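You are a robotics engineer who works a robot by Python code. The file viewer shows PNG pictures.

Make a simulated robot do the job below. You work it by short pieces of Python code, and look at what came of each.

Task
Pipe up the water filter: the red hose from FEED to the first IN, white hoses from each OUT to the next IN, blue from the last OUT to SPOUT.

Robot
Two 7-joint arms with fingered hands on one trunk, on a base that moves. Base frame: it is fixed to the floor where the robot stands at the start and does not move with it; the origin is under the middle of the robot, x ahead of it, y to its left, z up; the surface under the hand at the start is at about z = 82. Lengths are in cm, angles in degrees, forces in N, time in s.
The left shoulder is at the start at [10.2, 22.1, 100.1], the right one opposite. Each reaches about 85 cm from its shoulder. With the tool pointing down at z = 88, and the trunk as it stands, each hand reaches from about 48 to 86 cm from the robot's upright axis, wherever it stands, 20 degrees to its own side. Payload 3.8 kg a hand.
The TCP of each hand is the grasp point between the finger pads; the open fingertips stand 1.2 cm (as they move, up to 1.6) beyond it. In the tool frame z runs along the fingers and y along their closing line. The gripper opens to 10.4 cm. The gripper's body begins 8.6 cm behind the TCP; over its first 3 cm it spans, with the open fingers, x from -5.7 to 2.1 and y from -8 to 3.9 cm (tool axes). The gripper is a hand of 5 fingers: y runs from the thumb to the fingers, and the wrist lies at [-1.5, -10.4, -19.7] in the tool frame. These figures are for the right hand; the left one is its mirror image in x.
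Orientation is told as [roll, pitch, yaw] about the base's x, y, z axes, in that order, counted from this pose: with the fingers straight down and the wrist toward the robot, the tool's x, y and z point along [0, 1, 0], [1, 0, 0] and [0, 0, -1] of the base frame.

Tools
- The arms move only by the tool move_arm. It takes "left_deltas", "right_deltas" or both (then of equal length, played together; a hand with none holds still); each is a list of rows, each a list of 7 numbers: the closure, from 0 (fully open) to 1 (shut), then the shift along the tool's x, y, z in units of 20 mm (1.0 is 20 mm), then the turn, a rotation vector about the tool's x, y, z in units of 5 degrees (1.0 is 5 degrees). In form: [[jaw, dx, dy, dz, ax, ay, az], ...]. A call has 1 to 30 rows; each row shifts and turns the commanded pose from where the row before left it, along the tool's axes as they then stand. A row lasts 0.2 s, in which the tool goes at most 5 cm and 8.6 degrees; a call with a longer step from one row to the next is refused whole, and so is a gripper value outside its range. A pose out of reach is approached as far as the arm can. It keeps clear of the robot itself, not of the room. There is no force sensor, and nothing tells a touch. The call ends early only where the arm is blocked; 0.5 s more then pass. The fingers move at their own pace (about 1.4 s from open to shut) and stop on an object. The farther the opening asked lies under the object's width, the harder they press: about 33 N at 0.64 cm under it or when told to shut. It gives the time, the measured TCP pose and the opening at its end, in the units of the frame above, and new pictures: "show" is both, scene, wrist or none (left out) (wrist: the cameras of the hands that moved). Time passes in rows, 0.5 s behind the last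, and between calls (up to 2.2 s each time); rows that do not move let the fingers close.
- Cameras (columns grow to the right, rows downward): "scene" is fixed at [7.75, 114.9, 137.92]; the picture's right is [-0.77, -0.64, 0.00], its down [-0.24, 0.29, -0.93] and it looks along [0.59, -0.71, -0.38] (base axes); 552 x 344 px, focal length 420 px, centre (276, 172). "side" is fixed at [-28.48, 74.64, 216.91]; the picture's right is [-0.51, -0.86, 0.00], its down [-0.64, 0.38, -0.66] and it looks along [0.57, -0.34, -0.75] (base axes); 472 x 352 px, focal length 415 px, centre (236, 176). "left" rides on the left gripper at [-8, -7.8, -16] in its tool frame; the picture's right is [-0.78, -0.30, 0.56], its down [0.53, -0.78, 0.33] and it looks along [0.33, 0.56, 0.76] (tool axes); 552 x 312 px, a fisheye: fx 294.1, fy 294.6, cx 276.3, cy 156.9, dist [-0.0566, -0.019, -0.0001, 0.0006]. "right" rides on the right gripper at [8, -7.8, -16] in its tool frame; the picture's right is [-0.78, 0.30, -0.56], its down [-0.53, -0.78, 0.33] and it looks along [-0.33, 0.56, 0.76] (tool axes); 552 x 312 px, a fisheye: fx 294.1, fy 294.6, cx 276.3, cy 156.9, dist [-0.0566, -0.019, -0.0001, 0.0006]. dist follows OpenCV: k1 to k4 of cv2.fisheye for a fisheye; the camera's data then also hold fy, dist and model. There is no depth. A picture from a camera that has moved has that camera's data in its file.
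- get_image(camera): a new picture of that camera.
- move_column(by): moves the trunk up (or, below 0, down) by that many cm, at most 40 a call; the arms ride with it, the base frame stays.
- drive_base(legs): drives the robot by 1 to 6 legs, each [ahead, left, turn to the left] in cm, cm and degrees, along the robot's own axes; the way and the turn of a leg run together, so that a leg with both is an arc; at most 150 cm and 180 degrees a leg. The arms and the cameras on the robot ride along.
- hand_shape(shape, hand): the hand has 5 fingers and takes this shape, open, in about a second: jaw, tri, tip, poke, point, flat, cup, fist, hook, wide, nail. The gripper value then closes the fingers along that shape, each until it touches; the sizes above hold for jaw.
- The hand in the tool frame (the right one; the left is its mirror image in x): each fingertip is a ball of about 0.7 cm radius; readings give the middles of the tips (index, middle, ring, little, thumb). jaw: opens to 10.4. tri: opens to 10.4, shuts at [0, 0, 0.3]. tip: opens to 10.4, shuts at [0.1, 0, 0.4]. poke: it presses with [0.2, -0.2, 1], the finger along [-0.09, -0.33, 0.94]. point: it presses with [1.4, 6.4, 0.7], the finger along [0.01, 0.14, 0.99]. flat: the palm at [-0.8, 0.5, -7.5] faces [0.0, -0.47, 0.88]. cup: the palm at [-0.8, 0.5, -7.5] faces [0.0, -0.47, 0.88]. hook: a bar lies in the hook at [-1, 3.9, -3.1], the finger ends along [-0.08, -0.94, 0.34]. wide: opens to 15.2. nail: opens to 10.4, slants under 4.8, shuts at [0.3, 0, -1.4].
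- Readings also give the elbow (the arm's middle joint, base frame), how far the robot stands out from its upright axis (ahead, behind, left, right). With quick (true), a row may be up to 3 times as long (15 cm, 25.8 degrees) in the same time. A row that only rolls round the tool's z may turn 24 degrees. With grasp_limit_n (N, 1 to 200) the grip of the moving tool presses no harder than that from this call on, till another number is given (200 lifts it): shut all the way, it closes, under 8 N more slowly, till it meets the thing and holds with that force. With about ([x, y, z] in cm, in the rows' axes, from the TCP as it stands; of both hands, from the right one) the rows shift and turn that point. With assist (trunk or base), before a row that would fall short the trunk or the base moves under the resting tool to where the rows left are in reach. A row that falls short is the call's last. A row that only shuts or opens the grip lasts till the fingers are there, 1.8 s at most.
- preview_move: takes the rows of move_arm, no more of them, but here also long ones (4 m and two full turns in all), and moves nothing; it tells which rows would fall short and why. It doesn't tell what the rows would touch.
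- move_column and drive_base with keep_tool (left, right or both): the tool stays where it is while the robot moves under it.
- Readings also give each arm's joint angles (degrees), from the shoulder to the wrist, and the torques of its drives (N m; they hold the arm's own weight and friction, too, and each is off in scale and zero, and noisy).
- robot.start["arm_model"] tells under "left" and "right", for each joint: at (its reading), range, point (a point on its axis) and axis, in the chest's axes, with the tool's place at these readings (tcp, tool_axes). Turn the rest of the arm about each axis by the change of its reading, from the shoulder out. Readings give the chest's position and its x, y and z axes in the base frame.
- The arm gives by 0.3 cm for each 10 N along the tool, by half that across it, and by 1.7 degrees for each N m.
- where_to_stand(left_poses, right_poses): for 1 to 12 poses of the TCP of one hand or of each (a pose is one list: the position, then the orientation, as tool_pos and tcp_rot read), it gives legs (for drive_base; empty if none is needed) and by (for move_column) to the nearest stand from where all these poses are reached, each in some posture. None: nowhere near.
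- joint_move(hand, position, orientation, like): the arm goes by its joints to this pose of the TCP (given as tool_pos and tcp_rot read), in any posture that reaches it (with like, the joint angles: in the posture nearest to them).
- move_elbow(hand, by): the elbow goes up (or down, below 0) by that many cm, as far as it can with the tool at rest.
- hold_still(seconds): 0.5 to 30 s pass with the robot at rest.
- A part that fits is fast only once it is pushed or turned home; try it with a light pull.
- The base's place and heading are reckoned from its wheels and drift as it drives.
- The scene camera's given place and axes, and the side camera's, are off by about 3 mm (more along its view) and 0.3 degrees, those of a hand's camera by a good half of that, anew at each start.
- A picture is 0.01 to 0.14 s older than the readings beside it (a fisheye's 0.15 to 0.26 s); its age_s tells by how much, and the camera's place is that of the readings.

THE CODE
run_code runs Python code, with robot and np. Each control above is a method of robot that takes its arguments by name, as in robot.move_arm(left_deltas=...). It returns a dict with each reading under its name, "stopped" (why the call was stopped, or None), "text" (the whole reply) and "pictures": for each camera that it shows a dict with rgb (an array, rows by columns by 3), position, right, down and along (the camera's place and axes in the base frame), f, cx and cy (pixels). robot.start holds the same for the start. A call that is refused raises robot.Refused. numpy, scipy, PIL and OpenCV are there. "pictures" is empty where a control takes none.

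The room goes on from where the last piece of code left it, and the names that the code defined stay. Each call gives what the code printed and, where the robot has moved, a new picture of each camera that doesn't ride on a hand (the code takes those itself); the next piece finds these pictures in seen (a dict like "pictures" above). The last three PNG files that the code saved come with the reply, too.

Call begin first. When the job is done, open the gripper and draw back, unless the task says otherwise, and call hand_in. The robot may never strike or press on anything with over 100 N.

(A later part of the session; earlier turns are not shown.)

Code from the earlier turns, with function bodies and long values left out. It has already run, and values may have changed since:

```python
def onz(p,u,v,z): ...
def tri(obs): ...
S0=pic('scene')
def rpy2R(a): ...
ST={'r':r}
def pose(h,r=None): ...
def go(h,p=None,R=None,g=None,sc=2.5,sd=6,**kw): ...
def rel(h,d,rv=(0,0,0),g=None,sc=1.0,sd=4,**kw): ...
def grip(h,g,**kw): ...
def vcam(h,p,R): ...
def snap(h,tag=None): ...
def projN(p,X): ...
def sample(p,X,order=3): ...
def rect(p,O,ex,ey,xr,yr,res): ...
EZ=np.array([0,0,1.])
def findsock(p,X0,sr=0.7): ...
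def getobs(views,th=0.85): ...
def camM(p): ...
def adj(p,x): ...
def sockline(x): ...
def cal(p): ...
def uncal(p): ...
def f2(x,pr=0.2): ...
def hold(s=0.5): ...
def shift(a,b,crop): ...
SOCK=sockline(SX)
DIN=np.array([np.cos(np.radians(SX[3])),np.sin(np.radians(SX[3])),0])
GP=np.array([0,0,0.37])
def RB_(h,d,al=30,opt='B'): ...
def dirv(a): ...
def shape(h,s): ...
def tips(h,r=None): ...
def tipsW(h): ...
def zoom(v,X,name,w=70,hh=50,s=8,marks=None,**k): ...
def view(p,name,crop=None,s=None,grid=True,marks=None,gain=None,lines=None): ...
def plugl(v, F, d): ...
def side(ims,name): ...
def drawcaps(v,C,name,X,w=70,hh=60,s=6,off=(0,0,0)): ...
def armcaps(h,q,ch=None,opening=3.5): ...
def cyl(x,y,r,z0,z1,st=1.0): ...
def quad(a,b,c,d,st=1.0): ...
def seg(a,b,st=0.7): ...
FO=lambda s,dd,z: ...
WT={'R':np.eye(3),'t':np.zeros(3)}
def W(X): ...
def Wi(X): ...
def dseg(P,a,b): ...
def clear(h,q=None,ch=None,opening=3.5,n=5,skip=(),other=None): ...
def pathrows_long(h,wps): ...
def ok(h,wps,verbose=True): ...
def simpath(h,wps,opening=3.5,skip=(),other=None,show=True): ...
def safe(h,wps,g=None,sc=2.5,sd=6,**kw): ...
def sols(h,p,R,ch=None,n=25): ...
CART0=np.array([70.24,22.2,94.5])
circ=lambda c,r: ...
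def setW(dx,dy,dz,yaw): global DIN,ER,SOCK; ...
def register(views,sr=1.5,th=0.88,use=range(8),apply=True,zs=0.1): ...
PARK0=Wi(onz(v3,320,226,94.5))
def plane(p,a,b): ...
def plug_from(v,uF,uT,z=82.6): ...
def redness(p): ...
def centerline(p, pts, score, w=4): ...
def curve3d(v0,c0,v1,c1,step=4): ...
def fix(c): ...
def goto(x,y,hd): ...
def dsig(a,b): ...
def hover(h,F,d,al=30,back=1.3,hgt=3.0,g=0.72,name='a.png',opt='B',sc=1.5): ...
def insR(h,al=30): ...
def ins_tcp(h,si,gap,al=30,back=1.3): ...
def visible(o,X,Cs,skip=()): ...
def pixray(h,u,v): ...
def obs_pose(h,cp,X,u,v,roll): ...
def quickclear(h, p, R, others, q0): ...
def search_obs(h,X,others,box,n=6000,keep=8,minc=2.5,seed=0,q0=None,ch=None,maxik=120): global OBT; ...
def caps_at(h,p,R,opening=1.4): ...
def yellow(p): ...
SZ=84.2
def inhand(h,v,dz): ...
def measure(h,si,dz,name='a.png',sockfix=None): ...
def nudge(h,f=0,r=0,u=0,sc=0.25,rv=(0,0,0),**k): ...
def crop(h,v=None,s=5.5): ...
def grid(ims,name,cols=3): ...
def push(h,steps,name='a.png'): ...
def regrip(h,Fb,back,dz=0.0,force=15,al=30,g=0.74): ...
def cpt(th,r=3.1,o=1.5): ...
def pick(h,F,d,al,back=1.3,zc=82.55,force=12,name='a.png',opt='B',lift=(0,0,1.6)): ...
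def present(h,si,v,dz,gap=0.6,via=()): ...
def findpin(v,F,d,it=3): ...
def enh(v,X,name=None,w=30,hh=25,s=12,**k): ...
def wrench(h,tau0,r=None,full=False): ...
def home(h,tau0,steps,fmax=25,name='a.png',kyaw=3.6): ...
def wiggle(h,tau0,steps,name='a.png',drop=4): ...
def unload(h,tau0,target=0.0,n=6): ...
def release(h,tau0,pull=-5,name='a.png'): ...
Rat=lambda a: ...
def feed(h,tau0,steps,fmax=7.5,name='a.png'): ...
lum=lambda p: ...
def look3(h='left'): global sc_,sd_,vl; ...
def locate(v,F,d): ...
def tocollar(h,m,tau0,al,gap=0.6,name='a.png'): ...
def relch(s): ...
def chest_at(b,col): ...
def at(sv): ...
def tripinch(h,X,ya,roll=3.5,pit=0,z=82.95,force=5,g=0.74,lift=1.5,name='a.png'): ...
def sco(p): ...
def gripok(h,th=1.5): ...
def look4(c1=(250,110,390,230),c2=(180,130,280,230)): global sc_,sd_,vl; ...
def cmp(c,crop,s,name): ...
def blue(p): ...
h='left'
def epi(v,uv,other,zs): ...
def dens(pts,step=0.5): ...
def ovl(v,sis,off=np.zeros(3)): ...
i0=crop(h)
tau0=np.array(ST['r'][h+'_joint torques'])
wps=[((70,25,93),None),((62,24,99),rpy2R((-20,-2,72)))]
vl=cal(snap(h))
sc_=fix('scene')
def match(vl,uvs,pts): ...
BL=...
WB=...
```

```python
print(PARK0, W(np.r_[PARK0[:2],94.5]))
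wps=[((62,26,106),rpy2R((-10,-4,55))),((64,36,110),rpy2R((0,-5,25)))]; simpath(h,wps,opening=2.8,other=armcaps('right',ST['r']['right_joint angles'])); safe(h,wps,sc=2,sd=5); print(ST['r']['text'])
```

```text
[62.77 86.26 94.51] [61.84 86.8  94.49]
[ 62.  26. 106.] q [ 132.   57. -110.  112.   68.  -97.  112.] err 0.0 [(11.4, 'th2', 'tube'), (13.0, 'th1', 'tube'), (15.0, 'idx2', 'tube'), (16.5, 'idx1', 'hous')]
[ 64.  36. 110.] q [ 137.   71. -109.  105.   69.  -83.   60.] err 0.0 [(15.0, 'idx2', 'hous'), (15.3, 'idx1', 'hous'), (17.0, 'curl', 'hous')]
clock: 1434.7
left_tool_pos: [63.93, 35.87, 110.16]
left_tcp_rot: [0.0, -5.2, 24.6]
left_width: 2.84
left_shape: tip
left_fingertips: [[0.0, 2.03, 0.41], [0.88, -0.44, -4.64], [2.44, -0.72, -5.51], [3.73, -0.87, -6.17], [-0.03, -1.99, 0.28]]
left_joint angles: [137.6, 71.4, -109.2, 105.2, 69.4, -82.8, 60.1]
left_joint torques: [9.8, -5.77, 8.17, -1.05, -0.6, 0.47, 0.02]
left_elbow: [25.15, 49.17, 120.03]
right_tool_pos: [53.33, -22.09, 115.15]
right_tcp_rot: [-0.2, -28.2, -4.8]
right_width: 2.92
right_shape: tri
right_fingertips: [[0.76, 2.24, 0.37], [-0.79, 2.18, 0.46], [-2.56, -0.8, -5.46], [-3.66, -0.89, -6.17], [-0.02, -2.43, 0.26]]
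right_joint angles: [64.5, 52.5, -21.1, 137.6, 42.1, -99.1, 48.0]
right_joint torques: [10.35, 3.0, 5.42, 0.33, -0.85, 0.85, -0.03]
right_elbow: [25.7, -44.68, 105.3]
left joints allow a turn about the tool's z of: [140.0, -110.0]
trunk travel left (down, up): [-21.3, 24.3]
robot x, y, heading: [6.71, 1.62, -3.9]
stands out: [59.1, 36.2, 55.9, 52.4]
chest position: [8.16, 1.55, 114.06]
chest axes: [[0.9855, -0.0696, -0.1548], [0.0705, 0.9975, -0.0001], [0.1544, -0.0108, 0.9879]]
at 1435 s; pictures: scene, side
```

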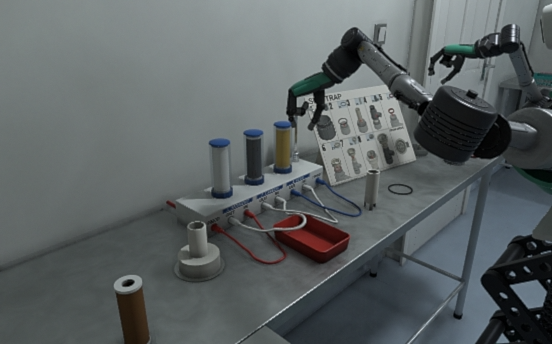

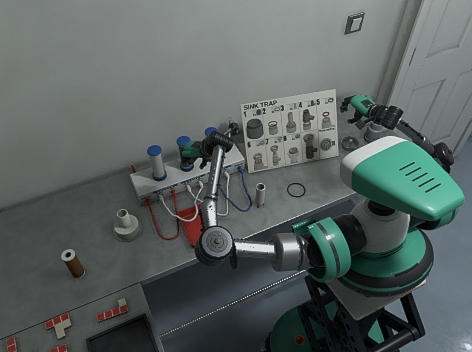

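```python
r=goto(6.0,22.0,-3.9)
S0_=np.r_[SOCK[0][:2],SZ]
for al in (20,25):
    Rr=RB_(h,DIN,al); tgt=S0_-DIN*3.1-0.05*EZ-Rr@GP
    simpath(h,[((66,52,102),rpy2R((-15,-2,65))),(tgt+[-1.5,0,7],Rr),(tgt+[0,0,2.5],Rr),(tgt,Rr)],opening=2.6,other=armcaps('right',ST['r']['right_joint angles']))
print(clear('right'))
```

```text
base [5.73, 21.86, -4.2] [59.1, 35.5, 56.0, 52.3]
[ 66.  52. 102.] q [ 126.   59. -112.  104.   62.  -91.  116.] err 0.0 [(12.4, 'idx2', 'fit'), (13.9, 'idx1', 'fit'), (14.6, 'curl', 'fit'), (17.0, 'th2', 'fit')]
[73.76 53.53 91.5 ] q [ 110.   43. -114.   78.   61.  -84.  135.] err 0.0 [(4.7, 'th2', 'box'), (4.8, 'idx2', 'box'), (5.3, 'idx1', 'fit'), (6.8, 'idx2', 'fit')]
[75.26 53.53 87.  ] q [ 105.   39. -115.   71.   60.  -79.  136.] err 0.0 [(2.3, 'th2', 'box'), (2.4, 'idx2', 'box'), (2.5, 'cam', 'hous')]
[75.26 53.53 84.5 ] q [ 102.   38. -116.   69.   59.  -77.  138.] err 0.0 [(2.2, 'cam', 'hous'), (2.3, 'th2', 'box'), (2.4, 'idx2', 'box')]
[ 66.  52. 102.] q [ 126.   59. -112.  104.   62.  -91.  116.] err 0.0 [(12.4, 'idx2', 'fit'), (13.9, 'idx1', 'fit'), (14.6, 'curl', 'fit'), (17.0, 'th2', 'fit')]
[73.73 53.53 91.49] q [ 110.   46. -115.   83.   56.  -82.  141.] err 0.0 [(4.7, 'th2', 'box'), (4.8, 'idx2', 'box'), (5.1, 'idx1', 'fit'), (6.7, 'idx2', 'fit')]
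[75.23 53.53 86.99] q [ 105.   42. -116.   76.   55.  -77.  142.] err 0.0 [(2.3, 'th2', 'box'), (2.4, 'idx2', 'box'), (3.9, 'curl', 'fit')]
[75.23 53.53 84.49] q [ 102.   41. -116.   74.   54.  -75.  144.] err 0.0 [(2.3, 'th2', 'box'), (2.4, 'idx2', 'box'), (2.8, 'curl', 'fit')]
[(23.3, 'elbow', 'cup'), (24.8, 'th2', 'tube'), (25.4, 'upper', 'cup'), (26.6, 'fore', 'cup'), (26.7, 'idx2', 'tube')]
at 1437 s; pictures: scene, side
```

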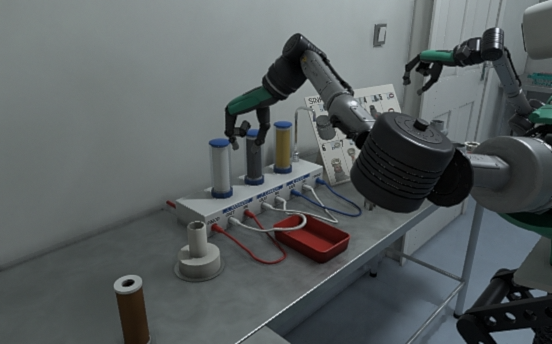

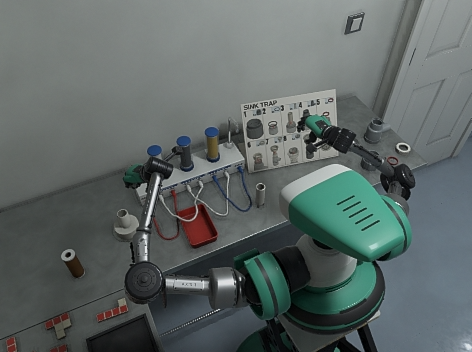

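```python
wps=[((66,52,102),rpy2R((-15,-2,65))),((69,48,96),rpy2R((-24,0,80)))]; simpath(h,wps,opening=2.8); safe(h,wps,sc=2,sd=5); hold(); v=cal(snap(h))
ims=[zoom(v,np.r_[SOCK[si][:2],SZ]-1.5*DIN,None,30,22,8,lines=ovl(v,[si]),gain=1) for si in (0,1,2,3)]; grid(ims,'a.png',cols=2); view(v,'b.png',s=2.3,lines=ovl(v,range(6)))
```

```text
[ 66.  52. 102.] q [ 126.   59. -112.  104.   62.  -91.  116.] err 0.0 [(12.3, 'idx2', 'fit'), (13.8, 'idx1', 'fit'), (14.6, 'curl', 'fit'), (17.0, 'th2', 'fit')]
[69. 48. 96.] q [ 117.   49. -113.   98.   58.  -90.  142.] err 0.0 [(9.6, 'th2', 'tray'), (10.5, 'idx2', 'tray'), (10.8, 'idx2', 'box'), (11.8, 'idx2', 'fit')]
at 1440 s; pictures: scene, side, a.png, b.png
```

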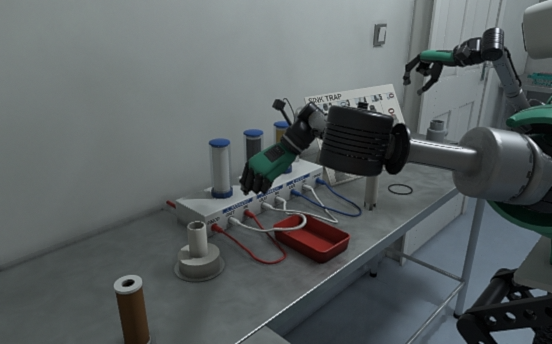

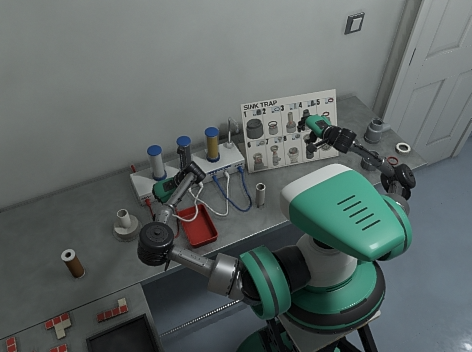

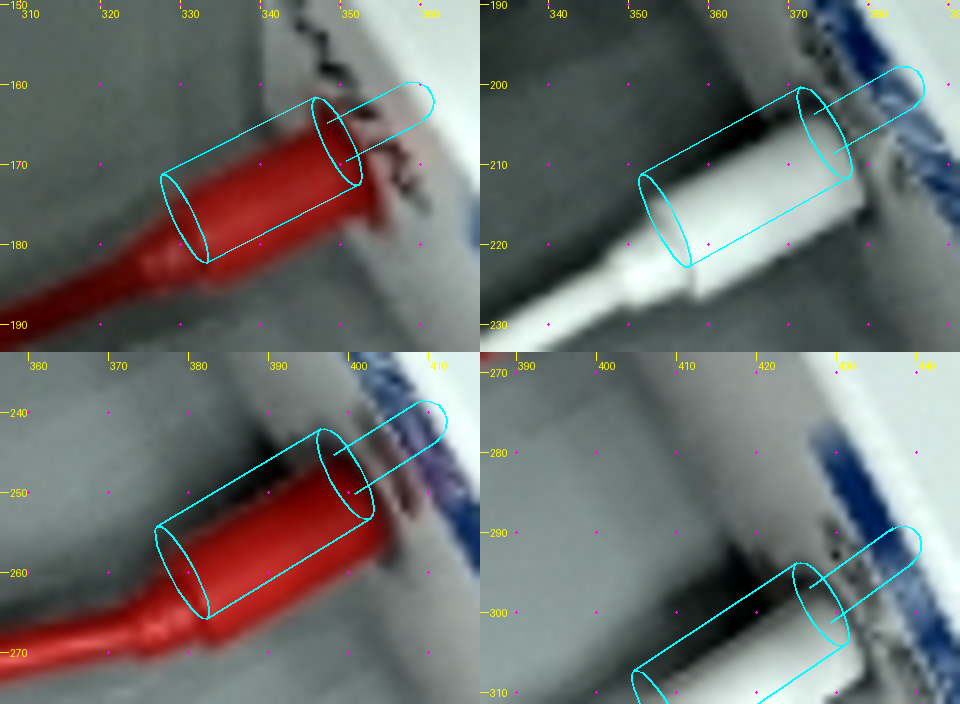

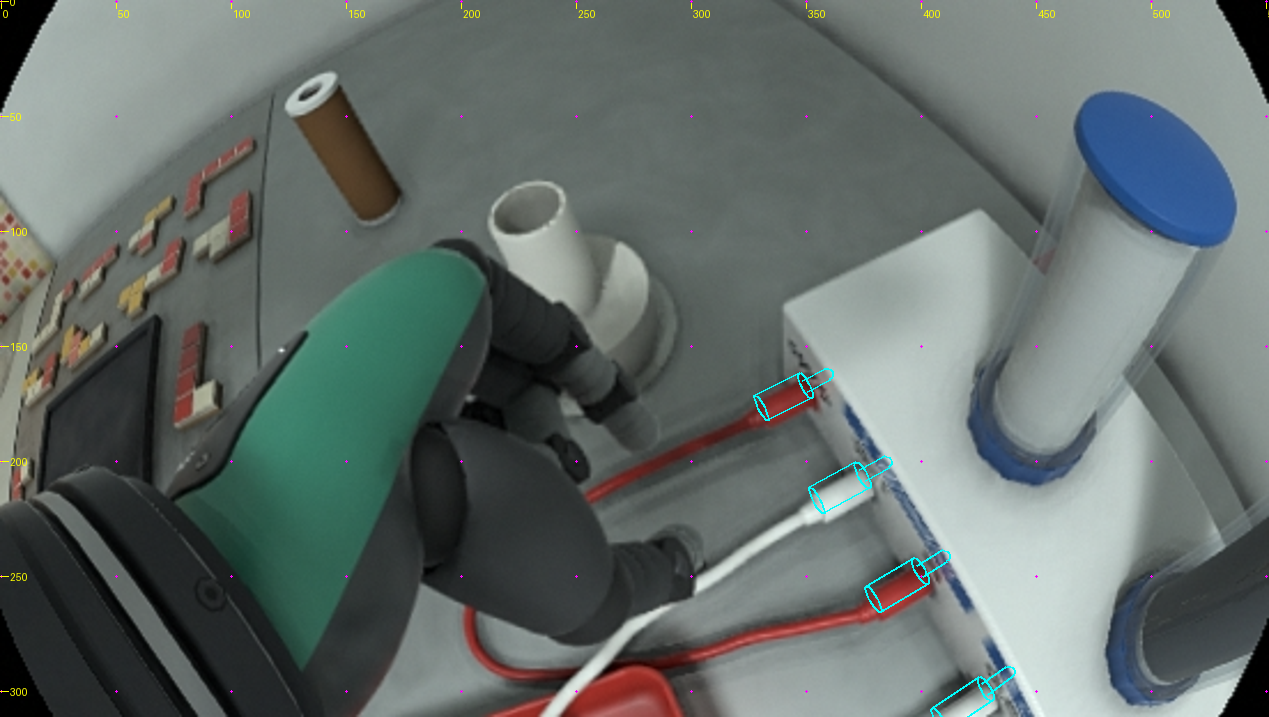

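```python
x=WT['x'].copy(); x[1]-=0.42; x[0]-=0.03; setW(*x); print(SOCK[0])
al=25; grip(h,0.76); Rr=RB_(h,DIN,al); S0_=np.r_[SOCK[0][:2],SZ]; tgt=S0_-DIN*3.05+0.05*EZ-Rr@GP
wps=[(tgt+[-1.5,0,7],Rr),(tgt+[0,0,2.5],Rr),(tgt,Rr)]; simpath(h,wps,opening=2.6); safe(h,wps[:2],sc=1.2,sd=4); hold(); go(h,tgt,Rr,sc=0.5); hold(); rel(h,tgt-pose(h)[0],sc=0.3); hold()
v=cal(snap(h)); zoom(v,S0_-1.5*DIN,'a.png',60,42,9,lines=ovl(v,[0]),gain=1); print(pose(h)[0]-tgt)
```

```text
[78.44 52.84 84.24]
[73.75 53.1  91.59] q [ 110.   46. -115.   83.   56.  -82.  141.] err 0.0 [(4.7, 'th2', 'box'), (4.8, 'idx2', 'box'), (5.2, 'idx1', 'fit')]
[75.25 53.1  87.09] q [ 105.   42. -115.   76.   55.  -77.  142.] err 0.0 [(2.2, 'th2', 'box'), (2.3, 'idx2', 'box'), (3.9, 'idx1', 'box')]
[75.25 53.1  84.59] q [ 102.   41. -116.   74.   54.  -75.  144.] err 0.0 [(2.2, 'th2', 'box'), (2.3, 'idx2', 'box'), (2.8, 'curl', 'fit')]
[-0.04 -0.03 -0.01]
at 1447 s; pictures: scene, side, a.png
```

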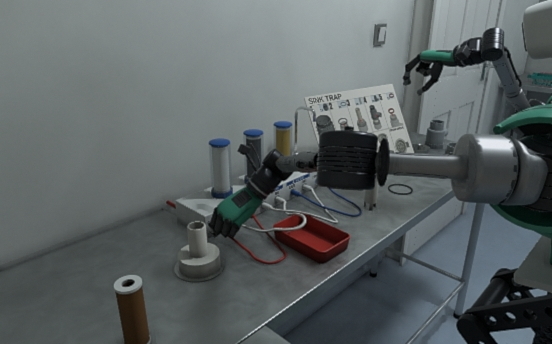

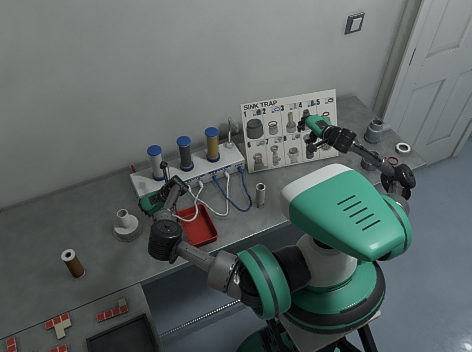

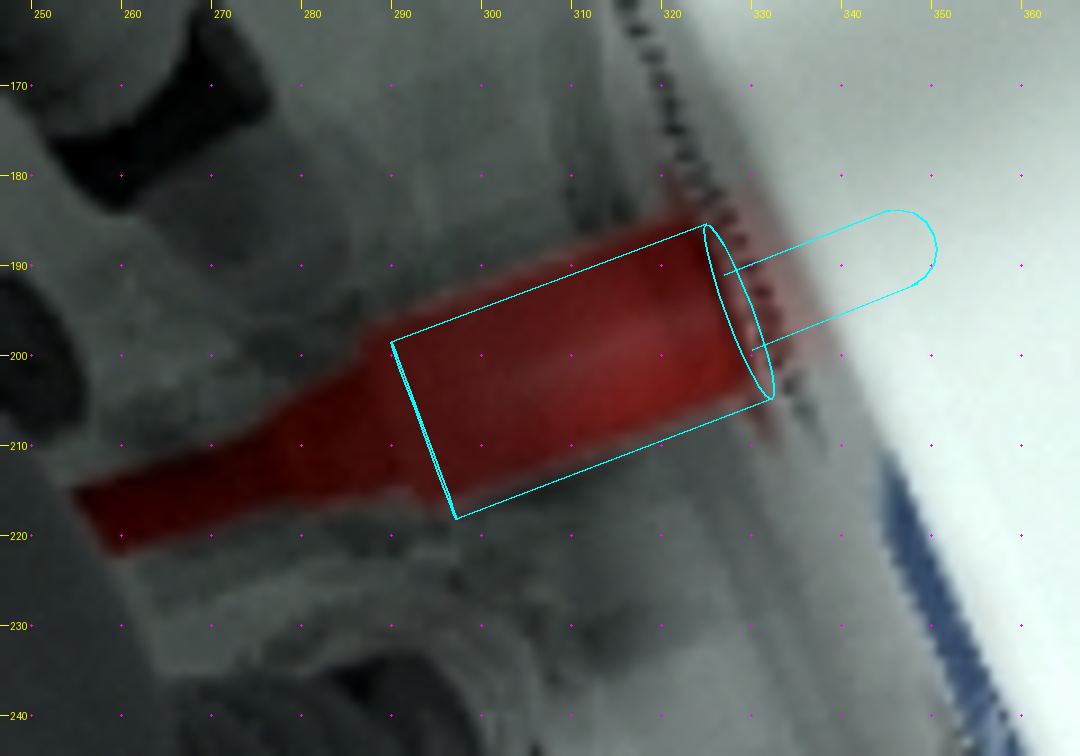

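```python
nudge(h,-0.08,0.03,0); hold(); tau0=np.array(ST['r'][h+'_joint torques'])
grip(h,1.0,grasp_limit_n=18); hold(); print(wrench(h,tau0),tips(h)[[0,4]].ravel())
tot=home(h,tau0,[0.25]*5,fmax=17,name='b.png'); release(h,tau0,pull=-4.5); print(pose(h)[0],clear(h))
```

```text
[2.86 1.72 0.27] [-0.08  1.04  0.44 -0.04 -0.99  0.24]
cmd [0.25 0.   0.   0.  ] moved 0.02 z 84.50 right -59.25 F [7.5 0.7 1.1] yaw [-24.8, -0.2, 84.8] w 0.72 [-0.08  1.04  0.44 -0.04 -0.91  0.18]
cmd [0.5 0.  0.  0. ] moved 0.05 z 84.48 right -59.28 F [12.   0.8  1.3] yaw [-24.9, -0.3, 83.8] w 0.71 [-0.08  1.04  0.44 -0.04 -0.91  0.18]
cmd [0.75 0.   0.   0.  ] moved 0.03 z 84.59 right -59.17 F [16.9  1.2  1. ] yaw [-24.7, 0.1, 83.2] w 0.72 [-0.08  1.04  0.44 -0.04 -0.91  0.18]
cmd [1. 0. 0. 0.] moved 0.04 z 84.57 right -59.19 F [21.2  0.7  0.4] yaw [-24.9, -0.1, 82.6] w 0.72 [-0.08  1.04  0.44  0.07 -0.93  0.25]
F [1.1 1.8 1.3] along 70.61
F [-3.   0.3  1.4] along 70.37
F [ 2.5 -0.1  1.3] along 70.43
[74.87 53.26 87.11] [(2.5, 'idx2', 'box'), (2.7, 'th2', 'box'), (3.9, 'curl', 'fit'), (4.2, 'idx1', 'box'), (4.5, 'idx1', 'fit')]
at 1462 s; pictures: scene, side, b.png, a.png
```

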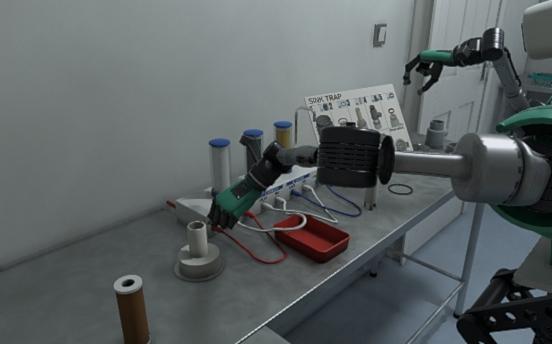

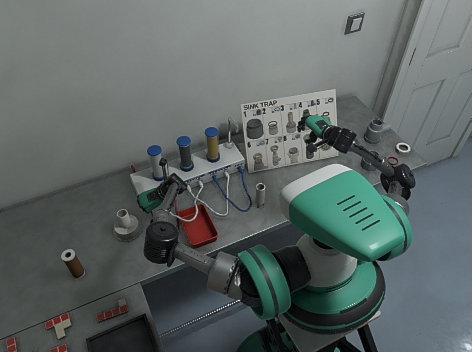

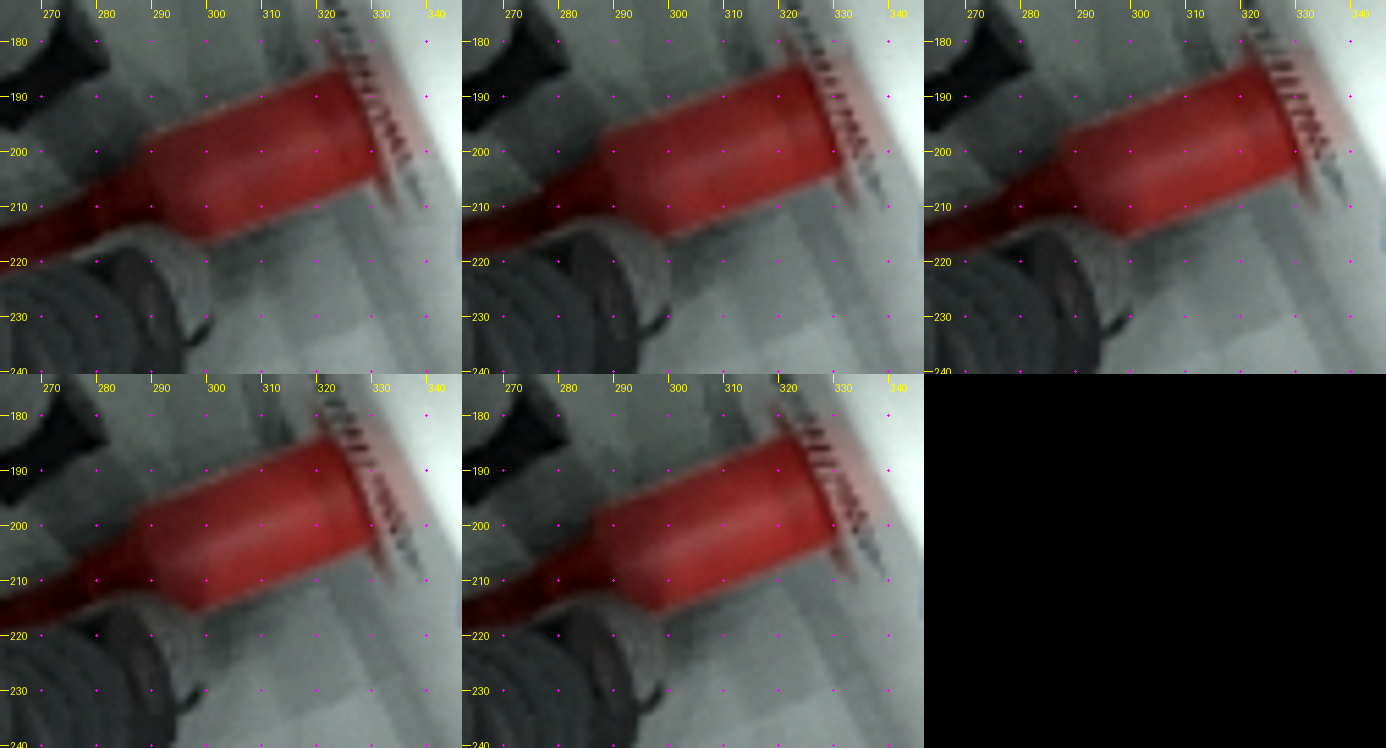

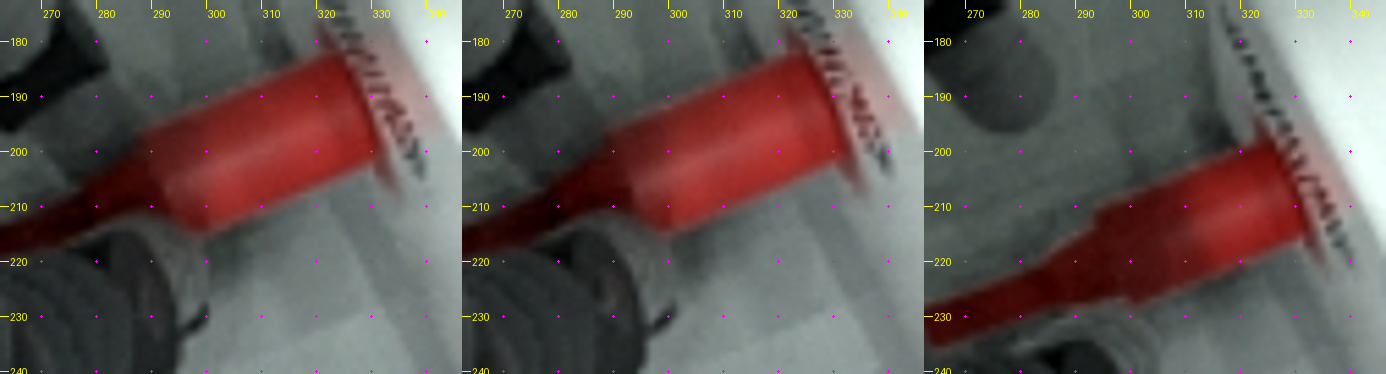

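```python
Pk=W(np.r_[PARK0[:2],94.5]); print(Pk); Rk=rpy2R((0,0,30.3))
wps=[((72,52.5,96),None),((65,55,104),rpy2R((-10,0,55))),((62,72,105),Rk),((Pk[0],Pk[1],101),Rk)]; simpath(h,wps,opening=3,other=armcaps('right',ST['r']['right_joint angles']))
safe(h,wps[:3],sc=2,sd=5); shape(h,'tri'); grip(h,0.35); safe(h,wps[3:],sc=2); hold(); v=cal(snap(h))
ring=lambda C,r,z:[np.r_[C[0]+r*np.cos(t),C[1]+r*np.sin(t),z] for t in np.linspace(0,2*np.pi,40)]
view(v,'a.png',(200,130,400,300),6,gain=1,lines=[ring(Pk,2.2,94.5),ring(Pk,2.2,82.2)]); print(ST['r']['left_joint angles'],pose(h)[0],tipsW(h))
```

```text
[61.81 86.38 94.49]
[72.  52.5 96. ] q [ 116.   50. -114.   90.   57.  -85.  137.] err 0.0 [(3.8, 'idx2', 'box'), (4.0, 'th2', 'box'), (4.9, 'idx1', 'fit'), (6.1, 'idx2', 'fit')]
[ 65.  55. 104.] q [ 130.   65. -111.  102.   66.  -88.   97.] err 0.0 [(8.3, 'idx2', 'fit'), (9.4, 'idx1', 'fit'), (10.0, 'curl', 'fit'), (14.9, 'th2', 'fit')]
[ 62.  72. 105.] q [ 134.   83. -110.   91.   70.  -77.   42.] err 0.0 [(11.1, 'idx2', 'fit'), (12.7, 'th2', 'fit'), (13.9, 'idx1', 'fit'), (14.3, 'idx2', 'cart')]
[ 61.81  86.38 101.  ] q [ 129.   82. -113.   64.   80.  -63.   18.] err 0.0 [(5.2, 'th2', 'cart'), (5.3, 'idx2', 'cart'), (8.7, 'idx1', 'cart'), (13.1, 'curl', 'cart')]
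[120.8, 82.4, -102.9, 64.4, 78.3, -63.7, 17.5] [ 61.83  86.29 101.02] [[ 65.78  87.58 100.72]
 [ 64.85  89.09 100.54]
 [ 59.95  88.13 106.56]
 [ 59.35  89.06 107.22]
 [ 58.32  84.22 100.69]]
at 1471 s; pictures: scene, side, a.png
```

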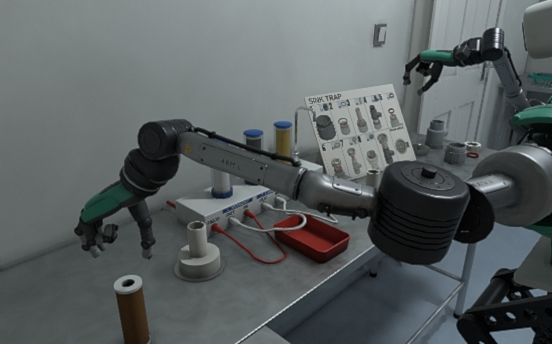

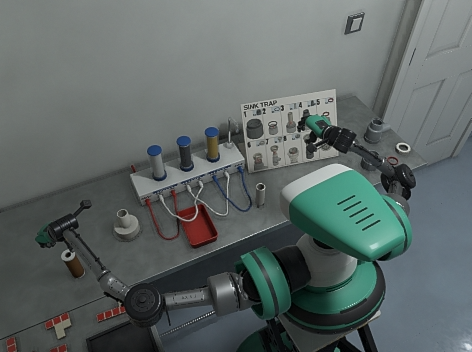

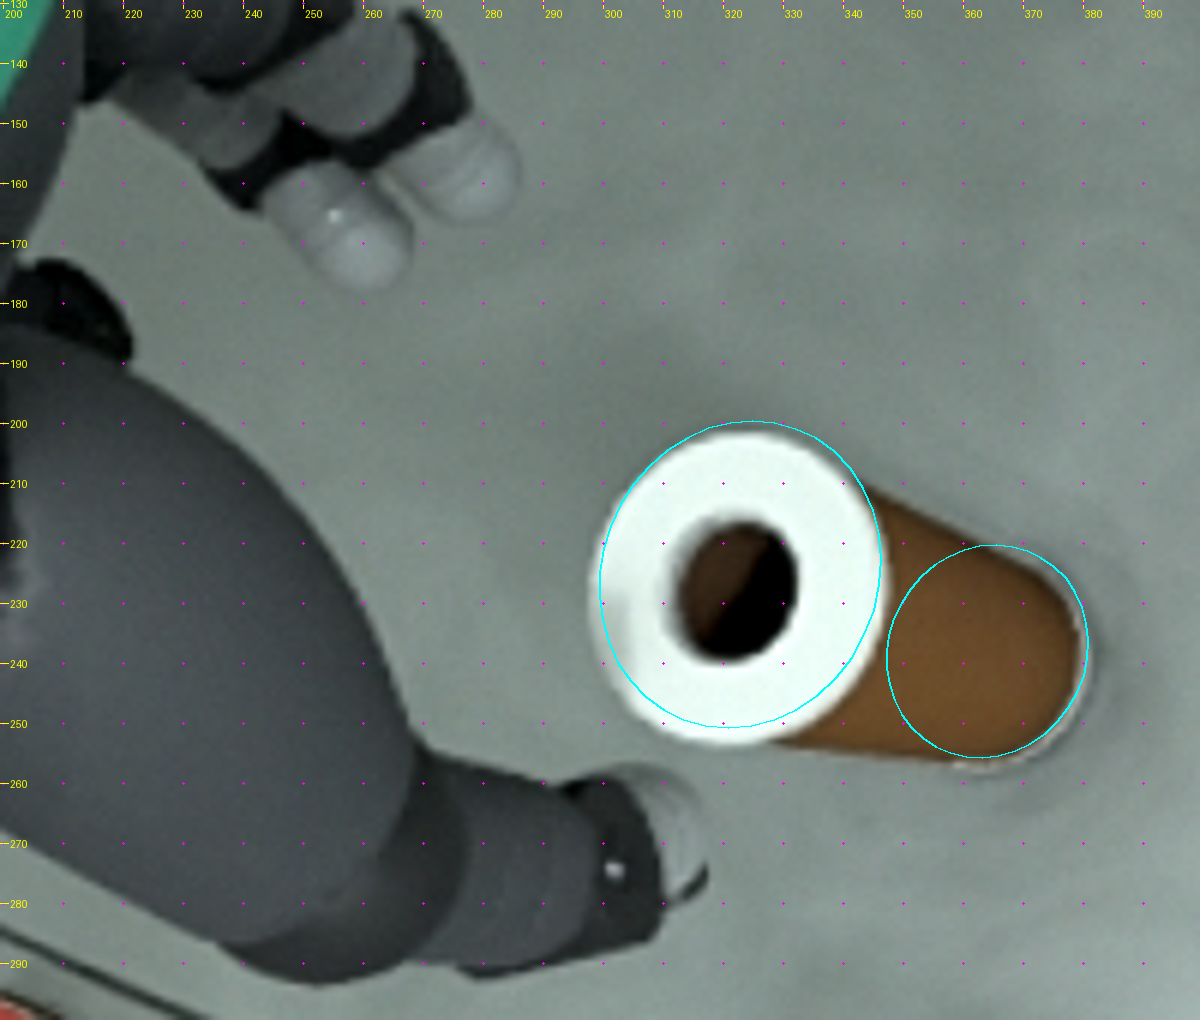

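```python
C=onz(v,322.3,227.5,94.5); print(C)
wps=[((C[0],C[1],96.5),Rk),((C[0],C[1],92.9),Rk)]; simpath(h,wps,opening=6.8,skip=('cart',)); safe(h,wps,sc=0.9); hold(); rel(h,np.r_[C[:2],92.9]-pose(h)[0],sc=0.3); hold(); v1=cal(snap(h))
grip(h,1.0,grasp_limit_n=7); hold(1); v2=cal(snap(h)); print(ST['r']['left_width'],tips(h)[[0,1,4]].ravel(),pose(h)[0]); zpick=pose(h)[0][2]
rel(h,(0,0,2),sc=0.5); hold(1); v3=cal(snap(h)); print(ST['r']['left_width'],tips(h)[[0,1,4]].ravel(),pose(h)[0])
side([view(x_,None,(210,130,380,300),2.8) for x_ in (v1,v2,v3)],'a.png'); sc_=fix('scene'); view(sc_,'b.png',(80,220,190,344),6,gain=1)
```

```text
[61.6  86.34 94.5 ]
[61.6  86.34 96.5 ] q [ 117.   84. -106.   67.   79.  -57.   20.] err 0.0 [(16.7, 'idx1', 'table'), (17.2, 'curl', 'table'), (17.4, 'th1', 'table')]
[61.6  86.34 92.9 ] q [ 113.   84. -108.   67.   80.  -52.   21.] err 0.0 [(13.1, 'idx1', 'table'), (13.6, 'curl', 'table'), (13.8, 'th1', 'table')]
3.6 [-0.86  2.29  0.4   0.95  2.39  0.4  -0.02 -2.89  0.34] [61.57 86.37 92.82]
3.56 [-0.86  2.29  0.4   0.88  2.22  0.46 -0.01 -2.8   0.25] [61.53 86.34 94.82]
at 1480 s; pictures: scene, side, a.png, b.png
```

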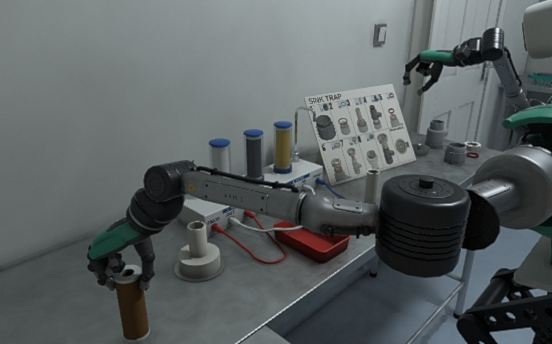

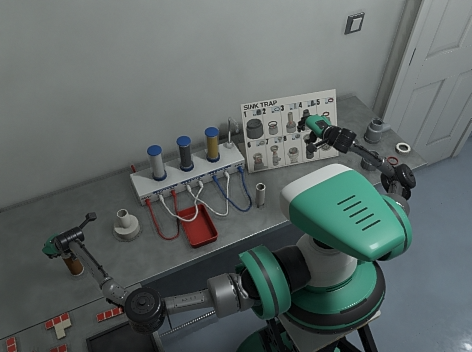

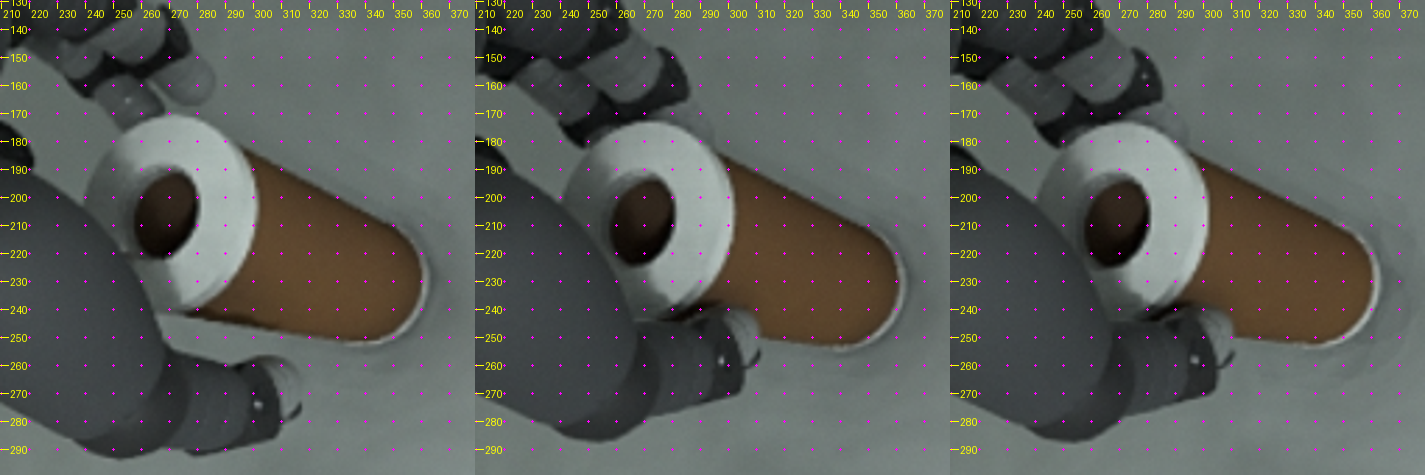

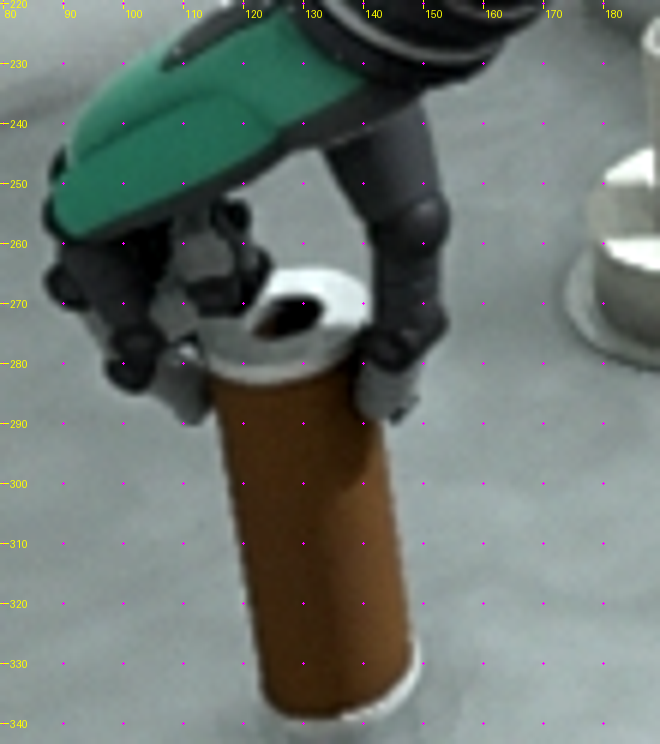

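```python
C0=W(np.r_[CART0[:2],82]); print(C0); R0=rpy2R((0,0,0))
wps=[((61,85,103),Rk),((58,70,104),rpy2R((0,0,22))),((60,45,104),rpy2R((0,0,8))),((68.5,28,103),R0),((69.3,27,96),R0),((69.3,25.7,92.8),R0)]
simpath(h,wps,opening=6.8,skip=('cart',),other=armcaps('right',ST['r']['right_joint angles'])); print(ok(h,wps))
```

```text
[69.55 22.36 81.99]
[ 61.  85. 103.] q [121.  84. -98.  69.  75. -68.  20.] err 0.0 [(19.1, 'idx1', 'table'), (19.6, 'curl', 'table'), (19.8, 'th1', 'table'), (22.1, 'th2', 'fit')]
[ 58.  70. 104.] q [122.  92. -96. 103.  71. -77.  36.] err 0.0 [(13.6, 'idx2', 'fit'), (15.6, 'idx1', 'fit'), (17.4, 'curl', 'fit'), (17.8, 'th2', 'fit')]
[ 60.  45. 104.] q [121.  69. -97. 116.  71. -80.  60.] err 0.0 [(11.8, 'idx2', 'fit'), (14.1, 'idx1', 'fit'), (14.7, 'idx1', 'hous'), (15.0, 'idx2', 'hous')]
[ 68.5  28.  103. ] q [115.  35. -97.  90.  71. -74.  63.] err 0.0 [(6.3, 'idx1', 'hous'), (6.7, 'idx2', 'hous'), (8.7, 'curl', 'hous')]
[69.3 27.  96. ] q [ 109.   33. -100.   89.   65.  -68.   67.] err 0.0 [(5.5, 'idx1', 'hous'), (5.8, 'idx2', 'hous'), (6.8, 'palm2', 'hous'), (7.6, 'curl', 'hous')]
[69.3 25.7 92.8] q [ 106.   31. -102.   88.   62.  -66.   70.] err 0.0 [(4.4, 'idx2', 'box'), (4.6, 'idx1', 'hous'), (5.0, 'idx2', 'hous')]
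True
at 1480 s; pictures: scene, side
```

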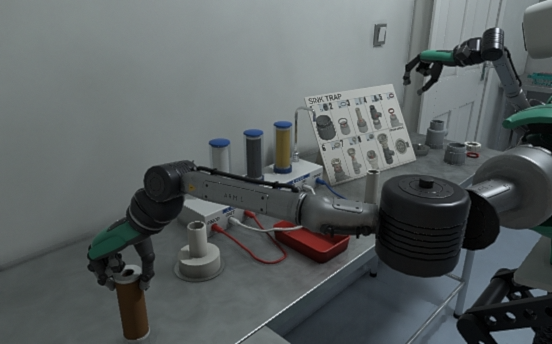

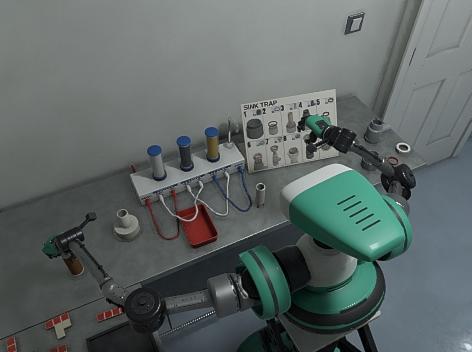

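```python
safe(h,wps[:4]+[((69.2,27.2,97.3),R0)],sc=1.5,sd=3); hold(1); v=cal(snap(h)); print(ST['r']['left_width'],pose(h)[0],clear(h,opening=4,skip=('cart',)))
p=pose(h)[0]; dyW=np.array([-0.03,-0.42,0])
view(v,'a.png',(210,110,470,312),4.5,gain=1,lines=[ring(p,2.2,p[2]-zpick+82.2),ring(p,2.2,82),BL+dyW,ring(C0,0.3,82)]+ovl(v,[4,5,6])); sc_=fix('scene'); view(sc_,'b.png',(250,110,380,230),7,gain=1,lines=[ring(p,2.2,82)])
```

```text
3.63 [69.47 27.27 97.04] [(6.5, 'idx1', 'hous'), (6.7, 'palm2', 'hous'), (6.9, 'idx2', 'hous'), (7.1, 'curl', 'hous'), (7.4, 'palm1', 'hous')]
at 1493 s; pictures: scene, side, a.png, b.png
```

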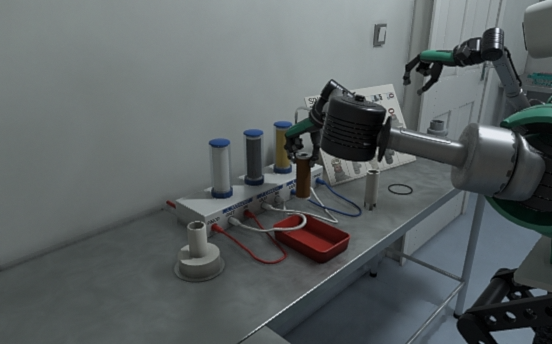

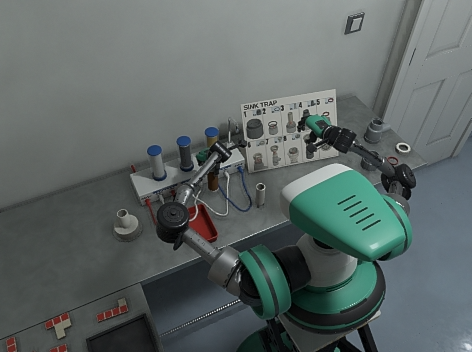

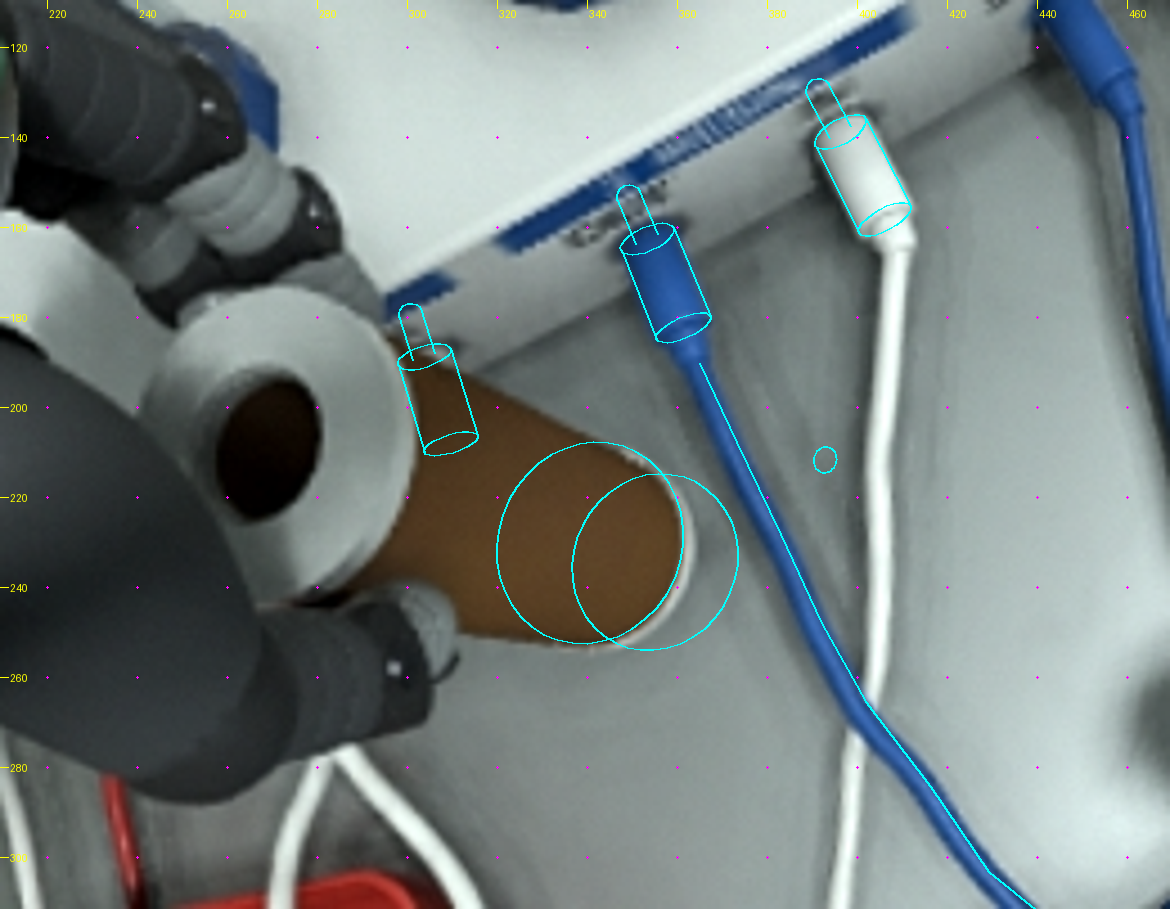

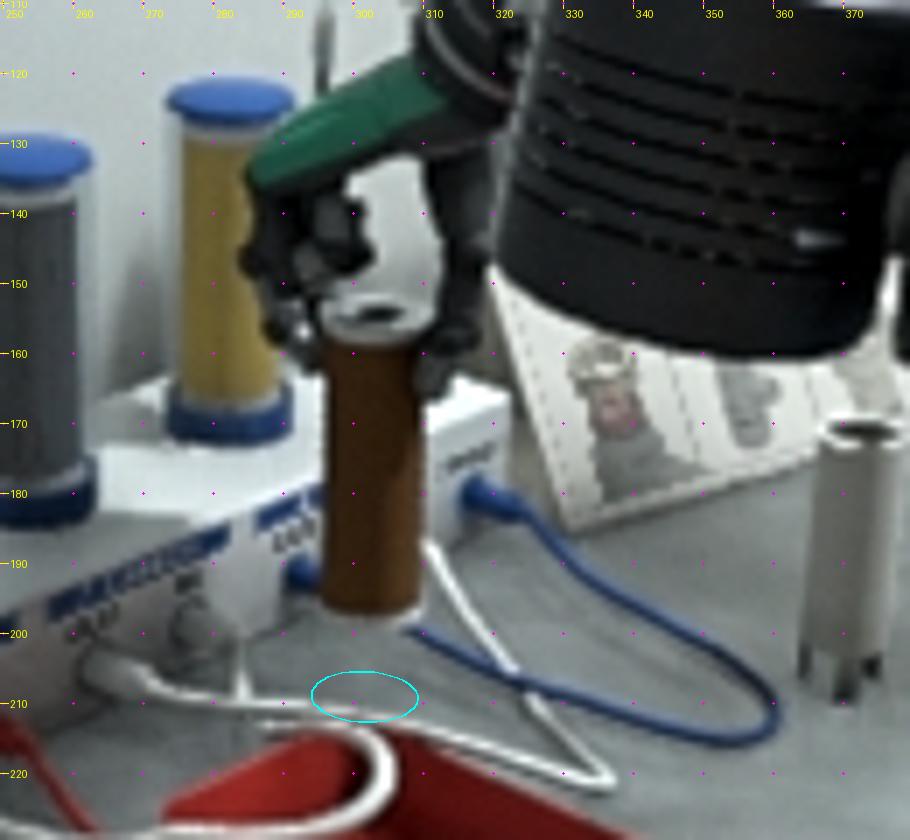

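```python
safe(h,[((69.4,27.3,zpick+0.45),R0)],sc=0.6); hold(); print(pose(h)[0]); va=cal(snap(h))
safe(h,[((69.4,25.9,zpick+0.45),R0)],sc=0.25); hold(); print(pose(h)[0]); v=cal(snap(h)); p=pose(h)[0]
side([view(x_,None,(230,110,470,312),3,gain=1,lines=[BL+dyW,ring(C0,0.3,82),ring(x_['tcp'][0],2.2,82.5)]) for x_ in (va,v)],'a.png'); sc_=fix('scene'); view(sc_,'b.png',(250,110,390,230),7,gain=1,lines=[ring(p,2.2,82)])
```

```text
[69.38 27.29 93.3 ]
[69.45 25.84 93.23]
at 1497 s; pictures: scene, side, a.png, b.png
```

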